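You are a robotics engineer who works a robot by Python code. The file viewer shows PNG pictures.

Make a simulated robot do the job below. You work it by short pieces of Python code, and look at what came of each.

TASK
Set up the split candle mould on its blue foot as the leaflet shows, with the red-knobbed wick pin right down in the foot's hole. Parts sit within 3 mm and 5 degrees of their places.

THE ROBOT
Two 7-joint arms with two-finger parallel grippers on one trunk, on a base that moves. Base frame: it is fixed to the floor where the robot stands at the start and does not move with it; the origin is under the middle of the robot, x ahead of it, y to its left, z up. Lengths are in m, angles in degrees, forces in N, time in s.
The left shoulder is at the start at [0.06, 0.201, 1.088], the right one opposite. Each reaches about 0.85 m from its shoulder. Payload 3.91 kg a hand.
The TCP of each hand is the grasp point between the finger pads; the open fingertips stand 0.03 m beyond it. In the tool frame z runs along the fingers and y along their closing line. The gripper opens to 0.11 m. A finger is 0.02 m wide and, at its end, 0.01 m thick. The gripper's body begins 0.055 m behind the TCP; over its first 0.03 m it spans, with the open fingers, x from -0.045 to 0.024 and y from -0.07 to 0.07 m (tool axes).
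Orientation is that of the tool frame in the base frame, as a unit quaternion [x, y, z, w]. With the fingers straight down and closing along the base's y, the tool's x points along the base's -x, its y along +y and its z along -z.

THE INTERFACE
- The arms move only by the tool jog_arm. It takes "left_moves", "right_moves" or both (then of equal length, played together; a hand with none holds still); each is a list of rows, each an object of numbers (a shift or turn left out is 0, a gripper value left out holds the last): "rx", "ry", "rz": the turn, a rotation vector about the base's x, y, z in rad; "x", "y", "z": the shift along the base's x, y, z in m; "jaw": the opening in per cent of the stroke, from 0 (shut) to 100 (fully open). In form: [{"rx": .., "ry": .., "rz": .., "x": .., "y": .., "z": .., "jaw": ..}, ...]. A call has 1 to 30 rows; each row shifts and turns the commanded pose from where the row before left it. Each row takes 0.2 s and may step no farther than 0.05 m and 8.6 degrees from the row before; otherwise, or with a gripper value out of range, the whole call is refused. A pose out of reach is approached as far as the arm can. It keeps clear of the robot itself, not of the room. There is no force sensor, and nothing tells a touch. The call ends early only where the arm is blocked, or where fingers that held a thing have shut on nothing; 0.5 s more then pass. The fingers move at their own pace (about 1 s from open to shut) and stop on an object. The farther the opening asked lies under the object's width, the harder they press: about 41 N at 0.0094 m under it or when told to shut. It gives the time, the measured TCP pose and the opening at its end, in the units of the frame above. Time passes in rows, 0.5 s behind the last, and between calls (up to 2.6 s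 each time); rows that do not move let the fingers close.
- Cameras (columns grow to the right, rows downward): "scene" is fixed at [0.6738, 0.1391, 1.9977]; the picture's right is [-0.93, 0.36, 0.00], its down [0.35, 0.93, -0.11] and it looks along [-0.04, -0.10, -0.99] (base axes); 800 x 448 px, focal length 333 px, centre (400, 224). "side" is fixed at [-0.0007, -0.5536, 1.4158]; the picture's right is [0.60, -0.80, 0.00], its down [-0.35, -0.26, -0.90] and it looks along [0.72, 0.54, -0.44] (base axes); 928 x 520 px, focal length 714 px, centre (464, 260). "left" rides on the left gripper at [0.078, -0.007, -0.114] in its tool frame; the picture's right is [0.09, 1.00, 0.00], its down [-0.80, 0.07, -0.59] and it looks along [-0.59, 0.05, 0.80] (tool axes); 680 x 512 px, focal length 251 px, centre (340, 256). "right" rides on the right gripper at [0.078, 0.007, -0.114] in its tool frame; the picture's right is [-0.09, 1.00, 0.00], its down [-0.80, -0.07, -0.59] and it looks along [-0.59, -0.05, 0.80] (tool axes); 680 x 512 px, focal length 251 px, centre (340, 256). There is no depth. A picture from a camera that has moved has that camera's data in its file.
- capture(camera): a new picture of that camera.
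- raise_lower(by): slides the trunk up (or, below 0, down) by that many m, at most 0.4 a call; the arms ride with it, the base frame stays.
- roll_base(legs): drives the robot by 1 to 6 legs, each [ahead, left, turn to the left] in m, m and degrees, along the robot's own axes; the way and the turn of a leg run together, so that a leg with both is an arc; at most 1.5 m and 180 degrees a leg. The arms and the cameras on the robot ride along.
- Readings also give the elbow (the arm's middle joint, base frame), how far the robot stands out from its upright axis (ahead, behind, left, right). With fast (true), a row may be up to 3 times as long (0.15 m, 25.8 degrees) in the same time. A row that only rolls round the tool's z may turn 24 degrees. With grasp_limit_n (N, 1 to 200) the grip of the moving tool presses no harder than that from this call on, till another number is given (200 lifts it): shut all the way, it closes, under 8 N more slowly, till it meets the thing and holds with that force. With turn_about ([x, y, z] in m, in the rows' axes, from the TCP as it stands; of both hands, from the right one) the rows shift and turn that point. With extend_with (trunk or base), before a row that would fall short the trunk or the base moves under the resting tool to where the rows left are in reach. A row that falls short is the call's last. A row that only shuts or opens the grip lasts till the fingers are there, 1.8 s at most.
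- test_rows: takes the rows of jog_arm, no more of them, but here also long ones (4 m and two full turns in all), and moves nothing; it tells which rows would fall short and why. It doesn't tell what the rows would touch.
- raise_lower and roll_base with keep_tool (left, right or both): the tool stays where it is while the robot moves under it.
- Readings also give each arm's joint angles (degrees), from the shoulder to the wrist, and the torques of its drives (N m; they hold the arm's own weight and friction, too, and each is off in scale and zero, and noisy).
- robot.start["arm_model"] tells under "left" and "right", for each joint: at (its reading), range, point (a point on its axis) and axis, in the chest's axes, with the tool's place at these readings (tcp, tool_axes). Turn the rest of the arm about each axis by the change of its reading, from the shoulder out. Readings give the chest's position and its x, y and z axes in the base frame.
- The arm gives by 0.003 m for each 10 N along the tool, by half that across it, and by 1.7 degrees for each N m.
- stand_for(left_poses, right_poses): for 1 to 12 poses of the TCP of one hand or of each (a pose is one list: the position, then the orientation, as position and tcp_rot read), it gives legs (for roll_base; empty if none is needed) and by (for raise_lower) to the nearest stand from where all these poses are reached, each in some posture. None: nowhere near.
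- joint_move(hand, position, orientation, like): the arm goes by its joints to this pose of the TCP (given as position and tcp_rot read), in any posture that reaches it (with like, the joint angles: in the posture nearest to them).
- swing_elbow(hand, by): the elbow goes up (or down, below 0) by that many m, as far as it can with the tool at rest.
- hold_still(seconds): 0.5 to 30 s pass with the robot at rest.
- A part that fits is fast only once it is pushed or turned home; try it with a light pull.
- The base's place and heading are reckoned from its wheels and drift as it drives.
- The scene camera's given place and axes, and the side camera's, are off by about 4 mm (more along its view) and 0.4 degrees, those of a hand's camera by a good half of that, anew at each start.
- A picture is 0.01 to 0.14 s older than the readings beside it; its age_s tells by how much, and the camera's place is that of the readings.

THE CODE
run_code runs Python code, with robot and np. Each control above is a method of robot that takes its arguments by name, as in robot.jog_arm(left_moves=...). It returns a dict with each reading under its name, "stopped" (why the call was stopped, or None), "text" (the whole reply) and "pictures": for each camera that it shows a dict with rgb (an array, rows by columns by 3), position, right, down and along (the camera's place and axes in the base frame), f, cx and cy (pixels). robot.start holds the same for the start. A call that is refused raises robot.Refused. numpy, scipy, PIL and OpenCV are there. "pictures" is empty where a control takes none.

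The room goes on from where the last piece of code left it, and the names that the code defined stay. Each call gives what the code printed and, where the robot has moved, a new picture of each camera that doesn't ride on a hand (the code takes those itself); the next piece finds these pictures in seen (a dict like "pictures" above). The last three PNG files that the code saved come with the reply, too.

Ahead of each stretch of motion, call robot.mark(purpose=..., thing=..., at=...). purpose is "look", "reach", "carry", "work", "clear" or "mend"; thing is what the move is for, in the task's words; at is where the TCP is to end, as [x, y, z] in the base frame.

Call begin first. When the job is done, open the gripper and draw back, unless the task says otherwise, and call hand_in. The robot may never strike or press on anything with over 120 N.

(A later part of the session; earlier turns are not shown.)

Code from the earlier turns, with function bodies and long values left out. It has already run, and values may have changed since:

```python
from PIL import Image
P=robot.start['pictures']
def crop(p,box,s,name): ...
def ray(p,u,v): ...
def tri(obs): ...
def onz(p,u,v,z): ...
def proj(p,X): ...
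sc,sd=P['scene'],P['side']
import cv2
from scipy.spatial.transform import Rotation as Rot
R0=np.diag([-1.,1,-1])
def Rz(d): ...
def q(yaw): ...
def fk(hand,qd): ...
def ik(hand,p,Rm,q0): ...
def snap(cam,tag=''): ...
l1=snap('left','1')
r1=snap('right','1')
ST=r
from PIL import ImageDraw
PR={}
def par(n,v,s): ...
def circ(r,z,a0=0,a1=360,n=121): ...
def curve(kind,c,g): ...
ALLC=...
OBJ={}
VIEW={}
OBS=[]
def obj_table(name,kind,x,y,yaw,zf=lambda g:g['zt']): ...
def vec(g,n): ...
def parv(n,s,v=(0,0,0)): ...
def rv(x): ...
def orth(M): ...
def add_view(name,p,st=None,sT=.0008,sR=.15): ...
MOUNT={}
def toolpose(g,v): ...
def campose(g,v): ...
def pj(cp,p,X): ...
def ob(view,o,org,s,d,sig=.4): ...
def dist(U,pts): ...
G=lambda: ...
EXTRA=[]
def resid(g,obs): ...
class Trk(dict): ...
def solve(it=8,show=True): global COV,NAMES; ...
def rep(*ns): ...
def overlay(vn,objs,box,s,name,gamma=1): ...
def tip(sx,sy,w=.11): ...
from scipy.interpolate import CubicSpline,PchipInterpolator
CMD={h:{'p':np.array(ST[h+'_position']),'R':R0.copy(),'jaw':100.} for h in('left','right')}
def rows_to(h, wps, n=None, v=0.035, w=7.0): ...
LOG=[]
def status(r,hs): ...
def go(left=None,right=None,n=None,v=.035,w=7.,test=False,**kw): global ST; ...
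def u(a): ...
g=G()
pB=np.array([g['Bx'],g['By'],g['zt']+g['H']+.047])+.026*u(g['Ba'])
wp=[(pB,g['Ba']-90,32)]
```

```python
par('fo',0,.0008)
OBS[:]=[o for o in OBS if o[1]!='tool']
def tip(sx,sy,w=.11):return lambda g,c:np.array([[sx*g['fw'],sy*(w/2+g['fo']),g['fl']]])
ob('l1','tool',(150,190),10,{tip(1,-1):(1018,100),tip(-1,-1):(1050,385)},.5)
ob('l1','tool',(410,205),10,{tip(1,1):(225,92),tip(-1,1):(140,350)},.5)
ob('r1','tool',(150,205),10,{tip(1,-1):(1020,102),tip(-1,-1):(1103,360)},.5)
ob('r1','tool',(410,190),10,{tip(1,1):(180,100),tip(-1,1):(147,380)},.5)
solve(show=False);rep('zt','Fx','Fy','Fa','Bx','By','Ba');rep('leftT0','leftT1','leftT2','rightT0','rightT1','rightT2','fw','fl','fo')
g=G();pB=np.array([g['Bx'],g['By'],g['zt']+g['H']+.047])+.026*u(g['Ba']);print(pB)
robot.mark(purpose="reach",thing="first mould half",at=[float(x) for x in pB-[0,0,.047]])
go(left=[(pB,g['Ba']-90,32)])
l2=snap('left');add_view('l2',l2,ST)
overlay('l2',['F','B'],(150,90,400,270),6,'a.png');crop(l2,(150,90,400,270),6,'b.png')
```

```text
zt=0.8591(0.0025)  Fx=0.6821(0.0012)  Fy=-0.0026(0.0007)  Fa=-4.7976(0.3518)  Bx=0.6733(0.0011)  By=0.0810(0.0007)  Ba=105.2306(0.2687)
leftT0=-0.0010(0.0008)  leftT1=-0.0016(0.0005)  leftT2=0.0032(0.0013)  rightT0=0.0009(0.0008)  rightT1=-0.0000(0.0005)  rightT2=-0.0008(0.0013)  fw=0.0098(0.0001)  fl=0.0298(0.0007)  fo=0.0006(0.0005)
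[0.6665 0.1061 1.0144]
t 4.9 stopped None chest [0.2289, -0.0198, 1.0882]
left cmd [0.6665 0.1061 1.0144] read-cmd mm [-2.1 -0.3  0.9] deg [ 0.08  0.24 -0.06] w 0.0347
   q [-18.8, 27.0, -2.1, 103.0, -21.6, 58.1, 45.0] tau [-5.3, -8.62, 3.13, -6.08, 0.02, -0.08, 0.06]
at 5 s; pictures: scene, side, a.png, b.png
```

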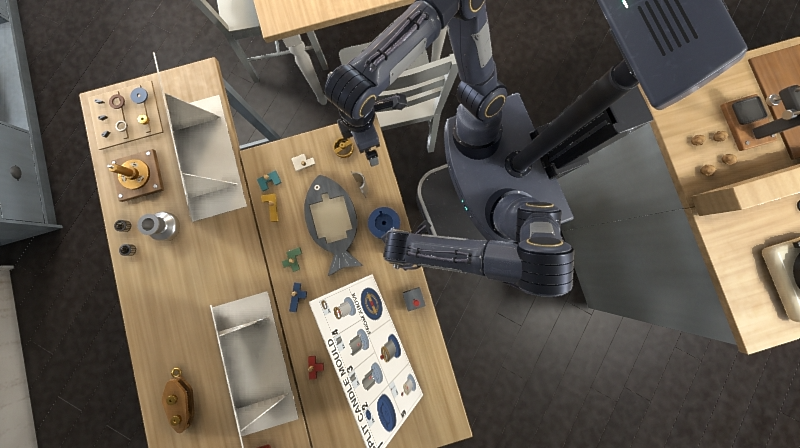

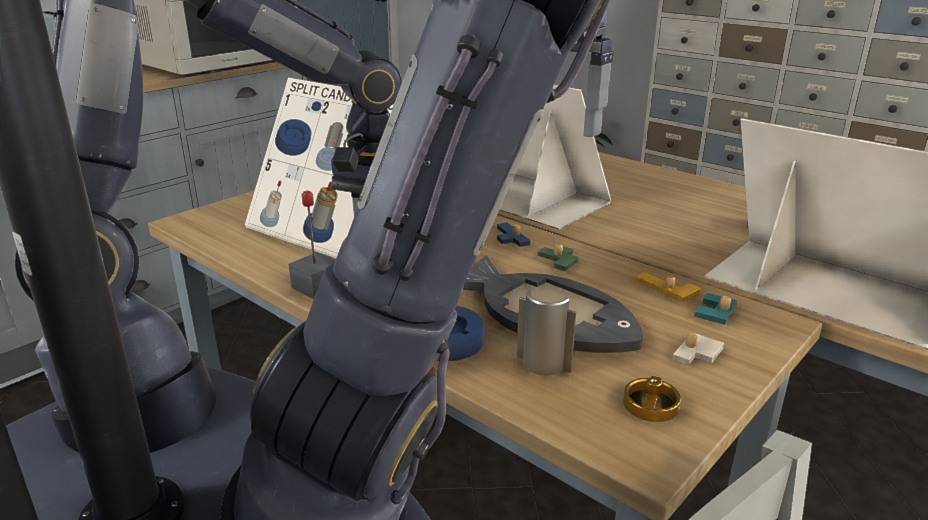

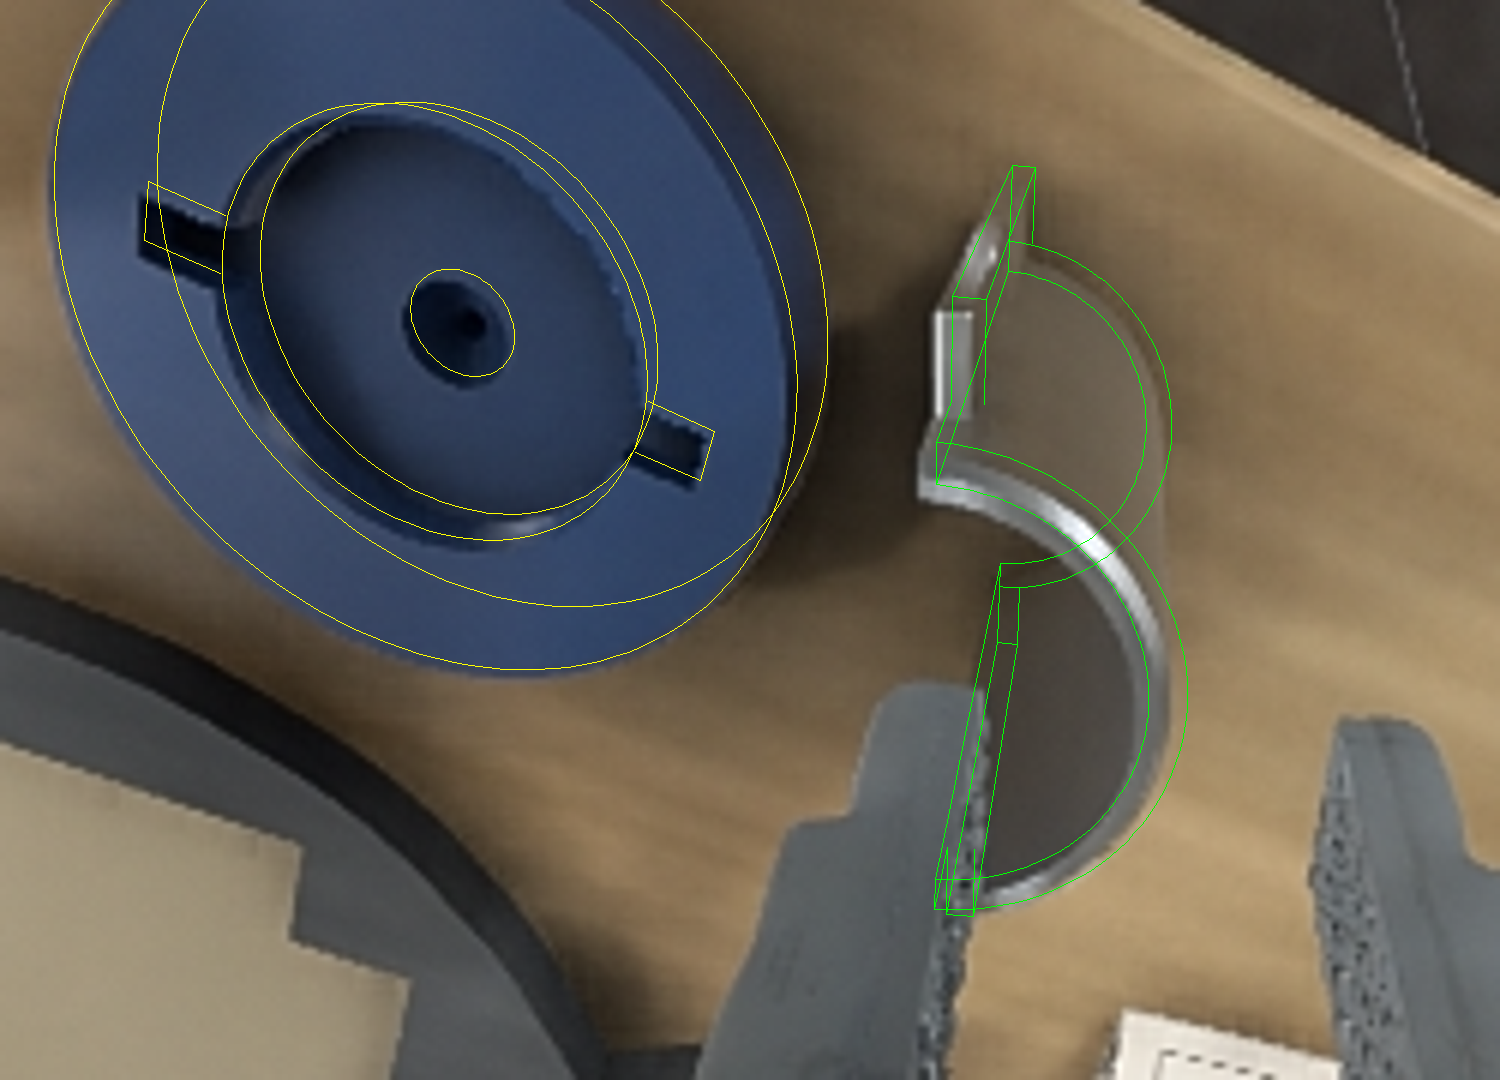

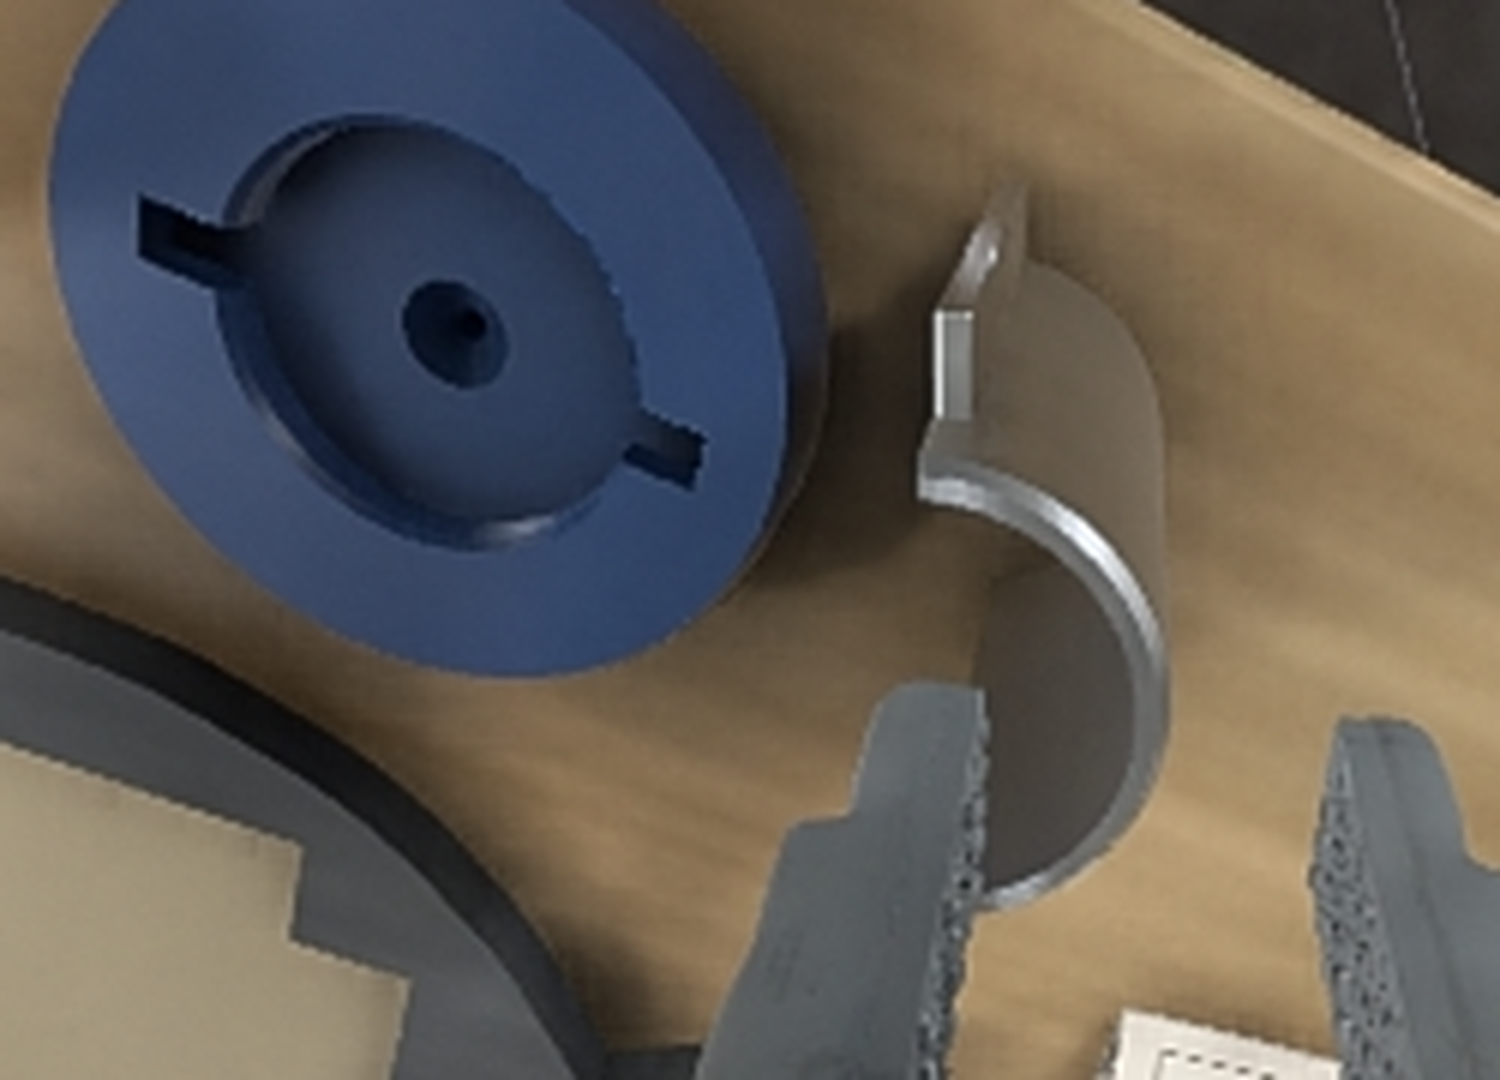

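```python
par('cz',.002,.0007)
_curve0=curve
def curve(kind,c,g):
    X=_curve0(kind,c,g)
    if kind=='shell' and c in('to','tos+','tos-'):X=X-[0,0,g['cz']]
    return X
OBS[:]=[o if o[1]=='tool' else o[:4]+(.6,) for o in OBS]
ob('l2','F',(150,90),6,{'top':[(68,70),(48,190),(72,330),(150,470),(260,585),(380,655),(510,679),(640,655),(735,580),(780,470),(785,350),(750,220),(680,100)],'bot':[(700,55),(780,170),(823,300),(822,410)],
'ch':[(260,160),(320,122),(380,114),(216,310),(245,390),(310,475),(400,535),(480,551),(560,535),(610,485)],'floor':[(290,385),(350,460),(430,508),(500,520)],
's--':(139,193),'s+-':(137,257),'s-+':(708,438),'s++':(695,493),'e+-':[(170,270),(205,285)],'e--':[(175,208),(210,224)],'e-+':[(660,416),(690,430)],'e++':[(640,468),(675,484)],'hole':[(402,320),(440,280),(490,300),(509,345),(470,388),(420,365)]})
ob('l2','B',(150,90),6,{'to':[(960,463),(1030,485),(1090,525),(1140,590),(1167,680),(1160,780),(1120,850),(1050,898),(1000,911)],'ti':[(960,506),(1020,528),(1075,570),(1115,630),(1133,710),(1122,785),(1085,845),(1020,884)],
'fts+':(934,311),'ftb+':(972,312),'frs+':(935,418),'tis+':(918,498),'tos+':(919,457),'fbb+':(1027,183),'bo':[(1070,274),(1120,315),(1155,380)]})
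ob('l2','tool',(150,90),6,{tip(1,-1,.0347):(982,690),tip(1,1,.0347):(1340,717),tip(-1,1,.0347):(1311,875)},.5)
def R_all():
    rep('zt','Rf','Hf','Rc','Rp','Hp','sw','Rs','Rh');rep('Ro','Ri','H','Hfl','Rfl','tf','cz');rep('Fx','Fy','Fa','Bx','By','Ba');rep('leftT0','leftT1','leftT2','leftR0','leftR1','leftR2','fw','fl','fo')
solve();R_all()
def rel(vn,o):
    g=G();v=VIEW[vn];Rt,tt=toolpose(g,v);R,t=OBJ[o][1](g,v);return Rt.T@R,Rt.T@(t-tt)
def tp(vn):
    R,t=toolpose(G(),VIEW[vn]);print('tool est',t,'yaw,tilts',Rot.from_matrix(R@R0.T).as_euler('zyx',degrees=True));return R,t
tp('l1');tp('l2');print(rel('l2','B'))
```

```text
rms 0.6963911261498326
  big ('sd', 'G', 'bo') [-0.   0.4 -0.5 -1.6 -1.7]
zt=0.8611(0.0008)  Rf=0.0531(0.0002)  Hf=0.0279(0.0004)  Rc=0.0306(0.0001)  Rp=0.0291(0.0003)  Hp=0.0183(0.0005)  sw=0.0045(0.0001)  Rs=0.0410(0.0002)  Rh=0.0079(0.0001)
Ro=0.0288(0.0001)  Ri=0.0247(0.0001)  H=0.1091(0.0005)  Hfl=0.0930(0.0006)  Rfl=0.0397(0.0002)  tf=0.0038(0.0002)  cz=0.0016(0.0003)
Fx=0.6817(0.0008)  Fy=-0.0031(0.0006)  Fa=-4.3645(0.2198)  Bx=0.6733(0.0008)  By=0.0802(0.0006)  Ba=105.4732(0.2764)
leftT0=-0.0009(0.0005)  leftT1=-0.0012(0.0004)  leftT2=0.0026(0.0008)  leftR0=0.2413(0.1141)  leftR1=-0.0678(0.1305)  leftR2=0.2281(0.1186)  fw=0.0098(0.0001)  fl=0.0300(0.0006)  fo=0.0010(0.0002)
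tool est [0.6264 0.1797 1.235 ] yaw,tilts [ 0.0155  0.1243 -0.0302]
tool est [0.6655 0.1056 1.0149] yaw,tilts [15.262   0.2751 -0.1696]
(array([[ 0.0037,  1.    ,  0.0054],
       [ 1.    , -0.0037, -0.0016],
       [-0.0016,  0.0054, -1.    ]]), array([-0.0016, -0.0263,  0.1538]))
at 5 s; pictures: none, as the robot has not moved
```

```python
p=CMD['left']['p']+[.0009,-.0006,-.05]
rows,c=rows_to('left',[(p,15.45,16)],n=5)
def run(h,rows,c,**kw):
    global ST
    r=robot.jog_arm(**{h+'_moves':rows},**kw);ST=r;CMD[h]=c
    LOG.append(({h:dict(c) for h,c in CMD.items()},{k:x for k,x in r.items() if k!='pictures'}));status(r,[h])
    if r['stopped']:print(r['text'])
c['jaw']=0.
run('left',rows+[{'jaw':0}],c,grasp_limit_n=25)
l3=snap('left');add_view('l3',l3,ST)
overlay('l3',['F','B'],(130,90,400,300),5,'a.png');crop(l3,(130,90,400,300),5,'b.png')
```

```text
t 7.7 stopped None chest [0.2289, -0.0198, 1.0882]
left cmd [0.6674 0.1055 0.9644] read-cmd mm [-2.3 -0.3  0.6] deg [ 0.    0.   -0.28] w 0.0052
   q [-17.5, 32.4, -3.6, 105.9, -23.4, 49.2, 46.2] tau [-5.29, -8.34, 3.07, -4.77, 0.2, -0.02, 0.0]
at 8 s; pictures: scene, side, a.png, b.png
```

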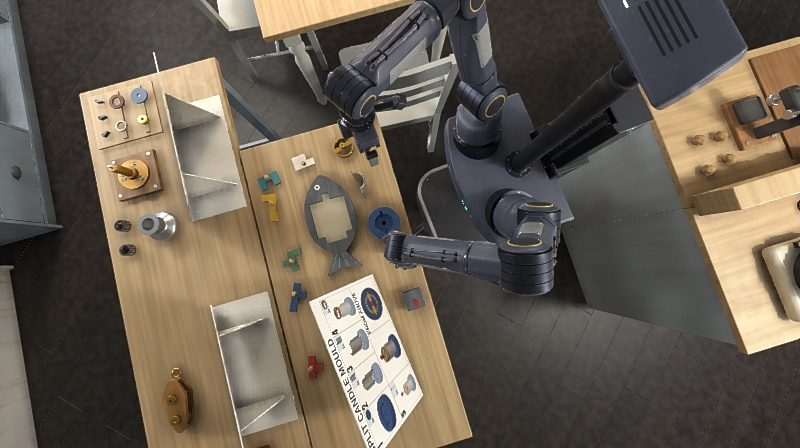

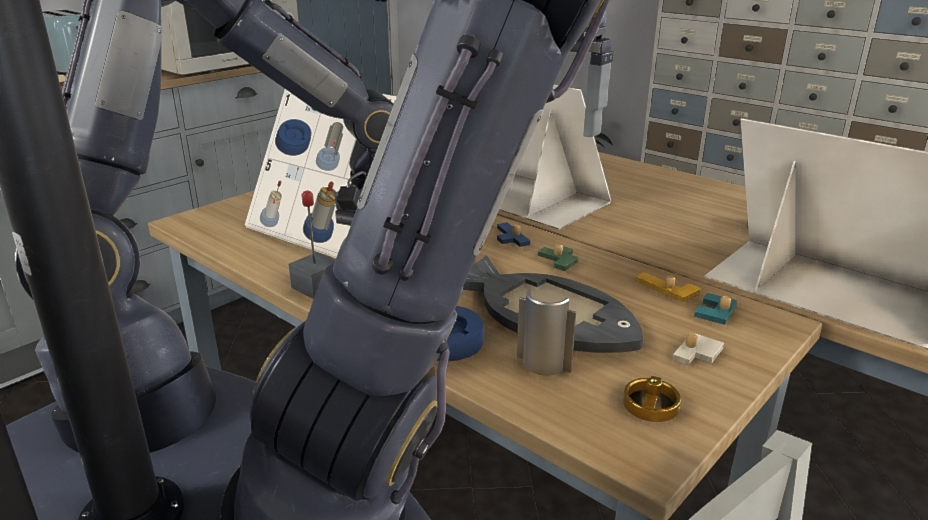

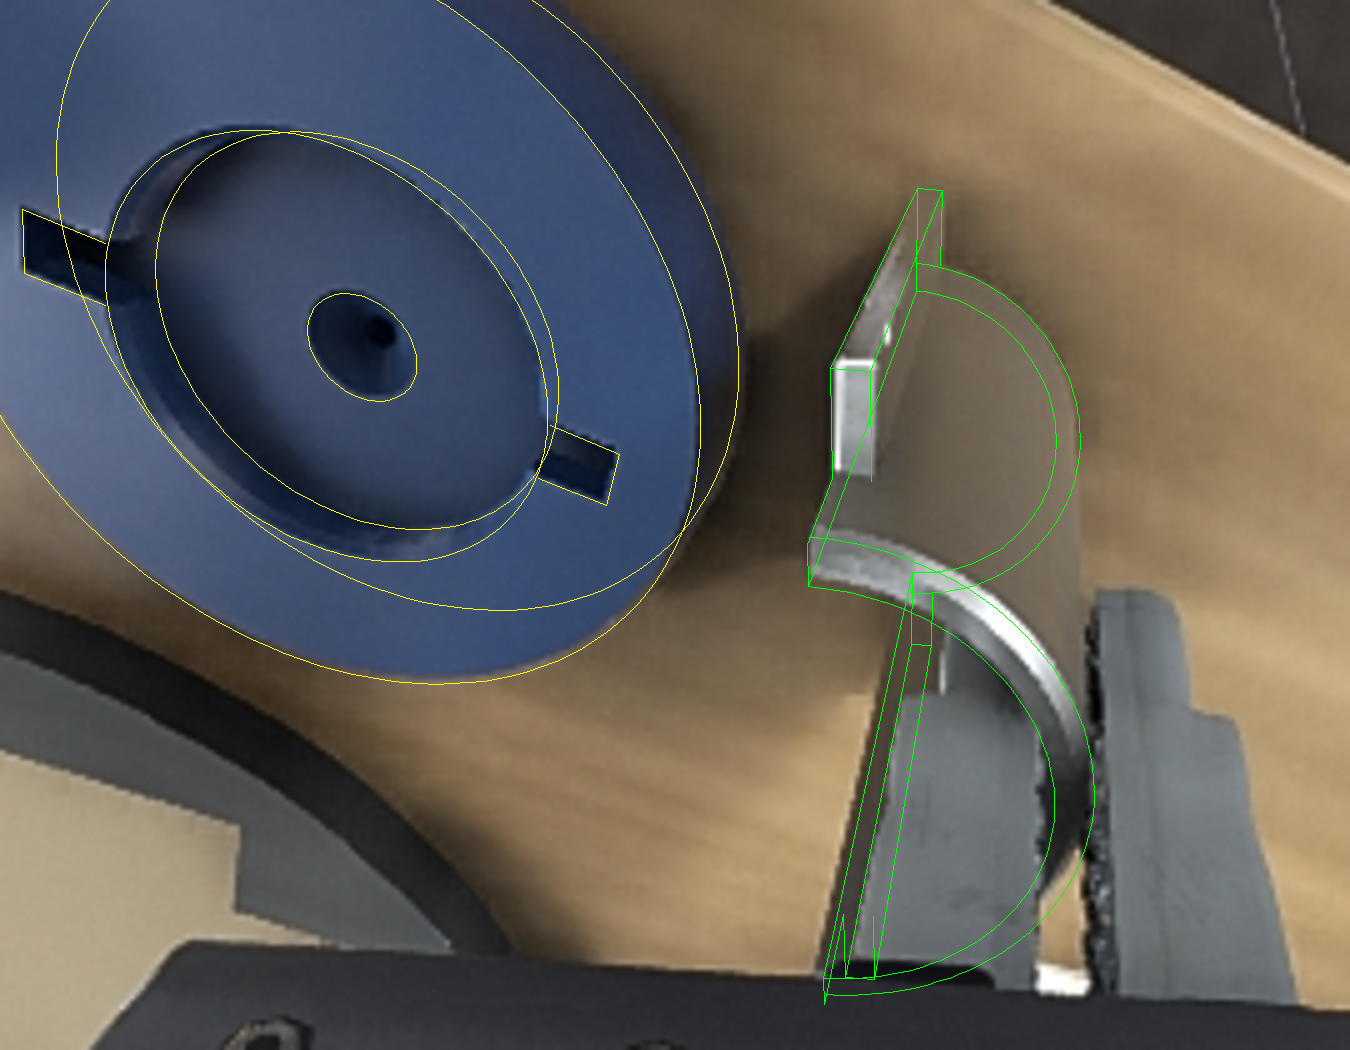

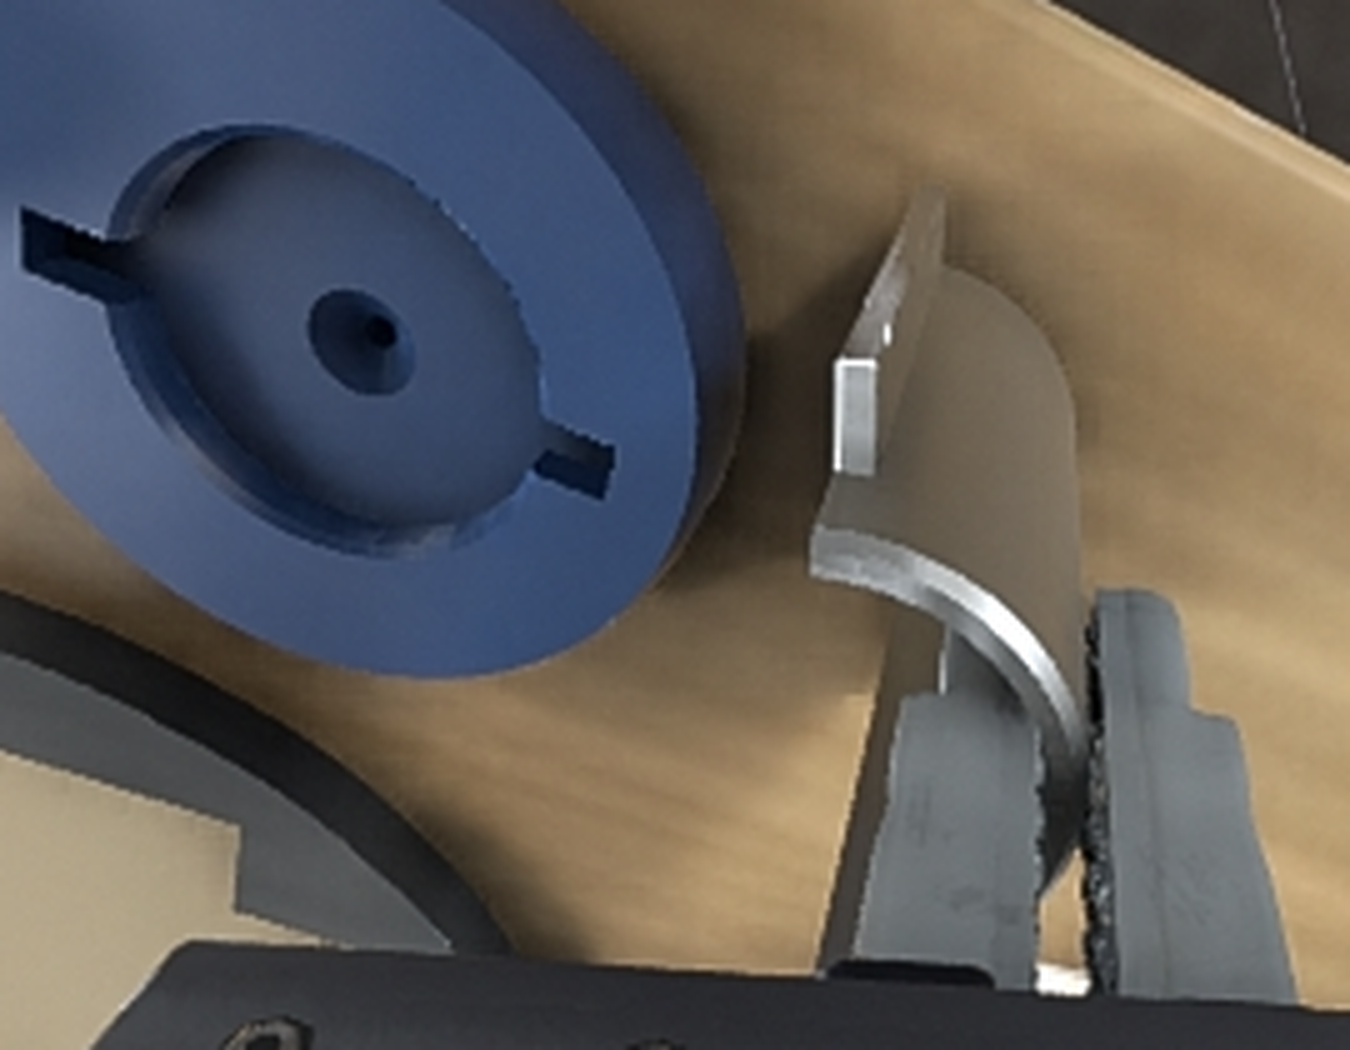

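```python
from scipy.ndimage import map_coordinates,gaussian_filter
def snap_pts(vn,o,c,pts,rng=1.0):
    g=G();v=VIEW[vn];R,t=OBJ[o][1](g,v);cp=campose(g,v)
    cv=curve(OBJ[o][0],c,g) if not callable(c) else c(g,R.T@(cp[1]-t))
    U=pj(cp,v['p'],cv@R.T+t)
    if len(U)==1:return pts
    if 'sm' not in v:v['sm']=[gaussian_filter(v['p']['rgb'][...,k].astype(float),.6) for k in range(3)]
    out=[];a=U[:-1];d=U[1:]-a
    for p in pts:
        tt=np.clip(((p-a)*d).sum(1)/((d*d).sum(1)+1e-12),0,1);i=np.linalg.norm(p-a-tt[:,None]*d,axis=1).argmin();T=d[i]/np.linalg.norm(d[i]);N=np.array([-T[1],T[0]])
        s=np.arange(-rng-.05,rng+.051,.05);Q=p+s[:,None,None]*N+np.arange(-1.5,1.6,.5)[None,:,None]*T-.5
        I=np.stack([map_coordinates(im,[Q[...,1],Q[...,0]],order=3).mean(1) for im in v['sm']],1);gr=np.linalg.norm(I[2:]-I[:-2],axis=1);k=gr.argmax()
        out.append(p+s[1:-1][k]*N if 0<k<len(gr)-1 else p)
    return np.array(out)
def obs(view,o,org,s,d,sig=.3):
    for c,pts in d.items():
        pts=np.atleast_2d(np.array(pts,float))/s+np.array(org);q_=snap_pts(view,o,c,pts);OBS.append((view,o,c,q_,sig if q_ is not pts else .45))
def obj_held(name,kind,vn,src,sT=.003,sR=2):
    R,t=rel(vn,src);parv(name+'T',sT,t);parv(name+'R',sR)
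    def f(g,v):
        Rt,tt=toolpose(g,VIEW[v.get('holder',v['name'])]);return Rt@rv(vec(g,name+'R'))@R,tt+Rt@vec(g,name+'T')
    OBJ[name]=(kind,f)
def standing(o,vn,zf=lambda g:g['zt'],sz=.0003,sa=.25):
    def f(g):
        R,t=OBJ[o][1](g,VIEW[vn]);return np.r_[(t[2]-zf(g))/sz,np.degrees(R[:2,2])/sa]
    EXTRA.append(f)
OBS[:]=[(o[0],o[1],o[2],snap_pts(*o[:4]),.35 if o[0]=='l2' else .5) if o[1]=='F' and o[2] in('top','bot','hole') else o for o in OBS]
obj_held('Bh','shell','l3','B');standing('Bh','l3')
ob3F={'top':[(40,470),(130,560),(250,635),(350,670),(450,679),(550,660),(640,595),(688,490),(695,380),(670,260),(610,155),(520,60)],'bot':[(620,50),(700,170),(742,310),(738,440)],
'ch':[(135,175),(200,130),(260,123),(125,370),(170,440),(240,505),(320,547),(400,557)],'floor':[(200,400),(260,470),(340,515),(410,527)],
's--':(20,205),'s+-':(21,270),'s-+':(616,449),'s++':(604,501),'e+-':[(50,282),(85,296)],'e--':[(50,218),(90,234)],'e-+':[(570,429),(595,440)],'e++':[(555,481),(585,493)],'hole':[(307,325),(345,288),(395,310),(416,360),(380,395),(330,375)]}
obs('l3','F',(130,90),5,ob3F)
ob3B={'to':[(860,535),(920,553),(980,588),(1030,635),(1070,700)],'ti':[(850,584),(900,602),(960,632),(1005,680)],'fts+':(834,359),'ftb+':(875,361),'frs+':(834,471),'tis+':(811,576),'tos+':(810,529),'fbb+':(945,190),'bo':[(980,279),(1025,308),(1060,360)],
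'fts_frs+':[(834,390),(834,440)],'ftb_frb+':[(875,390),(874,440)],'tis_bis-':[(874,695),(860,765),(843,845),(827,920)],'fts_fbs+':[(860,305),(885,255)]}
obs('l3','Bh',(130,90),5,ob3B)
ob('l3','tool',(130,90),5,{tip(1,1,.0052):(1100,591)},.5)
solve();R_all();tp('l2');tp('l3');print(rel('l3','Bh'))
def op(o,vn):
    R,t=OBJ[o][1](G(),VIEW[vn]);print(o,'pos',t,'yaw %.2f'%np.degrees(np.arctan2(R[1,0],R[0,0])),'lean',np.degrees(R[:2,2]).round(2));return R,t
op('Bh','l3')
def target(h,vn,o,Rw,tw):
    # commanded pose that brings held o to (Rw,tw), carrying over the offset between command and estimate at view vn
    Rr,tr=rel(vn,o);Rt,tt=toolpose(G(),VIEW[vn]);Rn=Rw@Rr.T;tn=tw-Rn@tr
    return CMD[h]['p']+tn-tt,Rn@Rt.T@CMD[h]['R']
g=G();pT,RT=target('left','l3','Bh',Rz(g['Fa']),np.array([g['Fx'],g['Fy'],g['zt']+g['Hf']+.009]));print(pT,Rot.from_matrix(RT@R0.T).as_euler('zyx',degrees=True))
p0=CMD['left']['p'];wp=[(p0+[0,0,.036],14,None),((p0+pT)/2*[1,1,0]+[0,0,p0[2]+.056],-40,None),(pT,RT,None)]
go(left=wp,test=True,w=7.5)
```

```text
rms 0.9522341884893137
  big ('l1', 'F', 'bot') [ 0.7  0.8 -0.8 -1.3]
  big ('sd', 'B', 'to') [-0.1  1.1  1.8]
  big ('sd', 'G', 'bo') [-0.   0.4 -0.6 -1.6 -1.7]
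  big ('l2', 'F', 'top') [ 0.5 -0.1 -0.1 -0.1 -0.  -0.4 -0.3 -0.3  0.7 -0.4 -0.5 -0.5  0.9]
  big ('l2', 'F', 'bot') [-0.2  0.9  1.2  1.5]
  big ('l3', 'F', 'top') [-0.3 -0.1 -0.1 -0.4 -0.3 -0.7 -0.7 -0.7 -0.6  1.   0.7 -0.9]
  big ('l3', 'F', 'bot') [2.7 1.  1.1 1.5]
  big ('l3', 'F', 'floor') [-0.2  0.8 -0.3  0.5]
zt=0.8611(0.0014)  Rf=0.0528(0.0002)  Hf=0.0293(0.0003)  Rc=0.0305(0.0001)  Rp=0.0293(0.0002)  Hp=0.0197(0.0004)  sw=0.0045(0.0001)  Rs=0.0408(0.0002)  Rh=0.0077(0.0001)
Ro=0.0288(0.0001)  Ri=0.0247(0.0001)  H=0.1097(0.0005)  Hfl=0.0937(0.0005)  Rfl=0.0396(0.0002)  tf=0.0038(0.0001)  cz=0.0017(0.0002)
Fx=0.6808(0.0007)  Fy=-0.0030(0.0005)  Fa=-4.2311(0.1747)  Bx=0.6726(0.0007)  By=0.0801(0.0005)  Ba=105.5223(0.2595)
leftT0=-0.0008(0.0005)  leftT1=-0.0013(0.0004)  leftT2=0.0022(0.0009)  leftR0=0.2638(0.1030)  leftR1=-0.0173(0.1149)  leftR2=0.2012(0.1163)  fw=0.0098(0.0001)  fl=0.0301(0.0006)  fo=0.0011(0.0002)
tool est [0.6651 0.1056 1.015 ] yaw,tilts [15.2839  0.276  -0.1999]
tool est [0.667  0.1048 0.9642] yaw,tilts [15.2884 -0.0163 -0.1955]
(array([[-0.0221,  0.9997,  0.0075],
       [ 0.9998,  0.0221, -0.0003],
       [-0.0005,  0.0074, -1.    ]]), array([ 0.0007, -0.026 ,  0.1032]))
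Bh pos [0.6733 0.0792 0.861 ] yaw 104.02 lean [-0.42  0.07]
[ 0.7071 -0.0052  1.0028] [-92.8038  -0.1961   0.3816]
18 every row is in reach
at 8 s; pictures: scene, side
```

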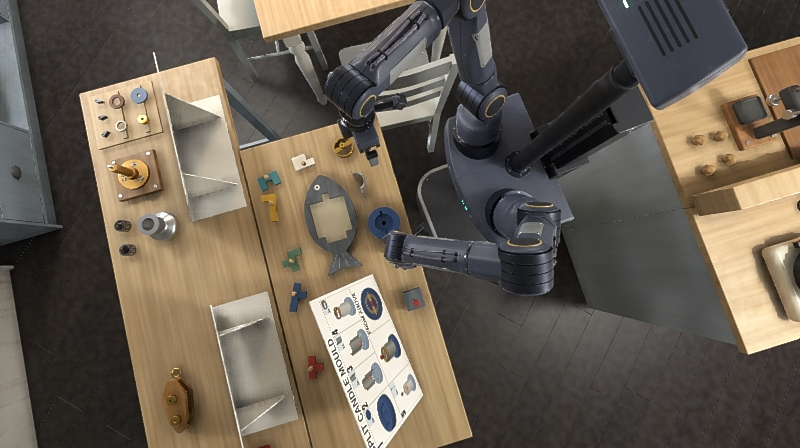

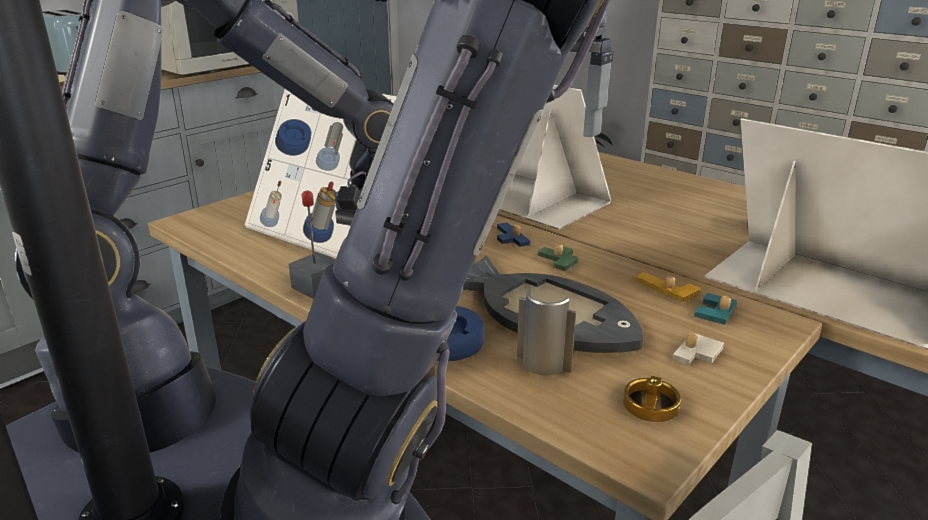

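```python
par('Rfb',.0535,.003)
_curve1=curve
def curve(kind,c,g):
    if kind=='foot' and c=='bot':return circ(g['Rfb'],0)
    return _curve1(kind,c,g)
robot.mark(purpose="carry",thing="first mould half",at=[float(x) for x in pT-[0,0,.019]])
go(left=wp,w=7.5)
l4=snap('left');add_view('l4',l4,ST);r4=snap('right');add_view('r4',r4,ST);VIEW['r4']['holder']='l4'
overlay('l4',['F','Bh'],(230,90,410,290),6,'a.png');crop(l4,(230,90,410,290),7,'b.png');crop(r4,(390,90,510,190),10,'c.png')
```

```text
Traceback (most recent call last):
  File "code16", line 8, in <module>
    go(left=wp,w=7.5)
    ~~^^^^^^^^^^^^^^^
  File "code11", line 36, in go
    r=robot.jog_arm(**a,**kw);ST=r
Refused: row 7 steps farther than a row can; nothing moved
at 8 s; pictures: scene, side
```

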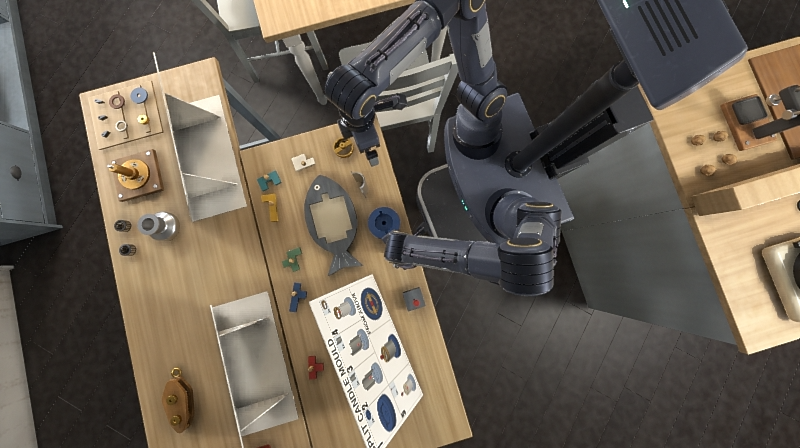

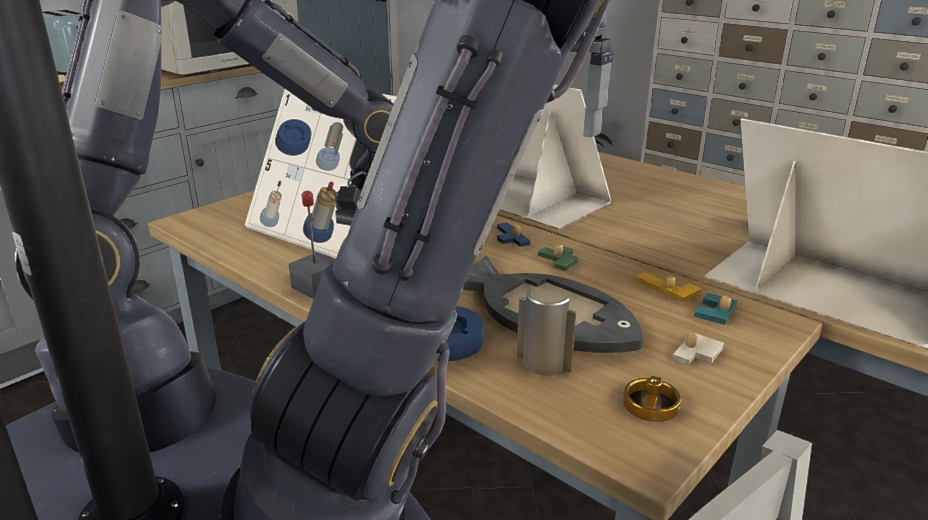

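```python
_rows0=rows_to
def rows_to(h,wps,n=None,v=.035,w=7.):
    rows,c=_rows0(h,wps,n,v,w)
    while any(np.linalg.norm([r['x'],r['y'],r['z']])>.049 or np.degrees(np.linalg.norm([r['rx'],r['ry'],r['rz']]))>8.5 for r in rows):
        rows,c=_rows0(h,wps,len(rows)+1,v,w)
    return rows,c
go(left=wp,w=7.5,v=.025)
l4=snap('left');add_view('l4',l4,ST);r4=snap('right');add_view('r4',r4,ST);VIEW['r4']['holder']='l4'
overlay('l4',['F','Bh'],(230,90,410,290),6,'a.png');crop(l4,(230,90,410,290),7,'b.png');crop(r4,(390,90,510,190),10,'c.png')
```

```text
t 12.1 stopped None chest [0.2292, -0.02, 1.0882]
left cmd [ 0.7071 -0.0052  1.0028] read-cmd mm [-0.5  0.3 -0.2] deg [ 0.11  0.18 -0.19] w 0.0053
   q [-14.1, 44.3, 20.5, 87.0, -35.1, 66.6, -43.6] tau [-6.69, -11.49, 5.38, -6.79, 0.0, 0.13, 0.02]
at 12 s; pictures: scene, side, a.png, b.png, c.png
```

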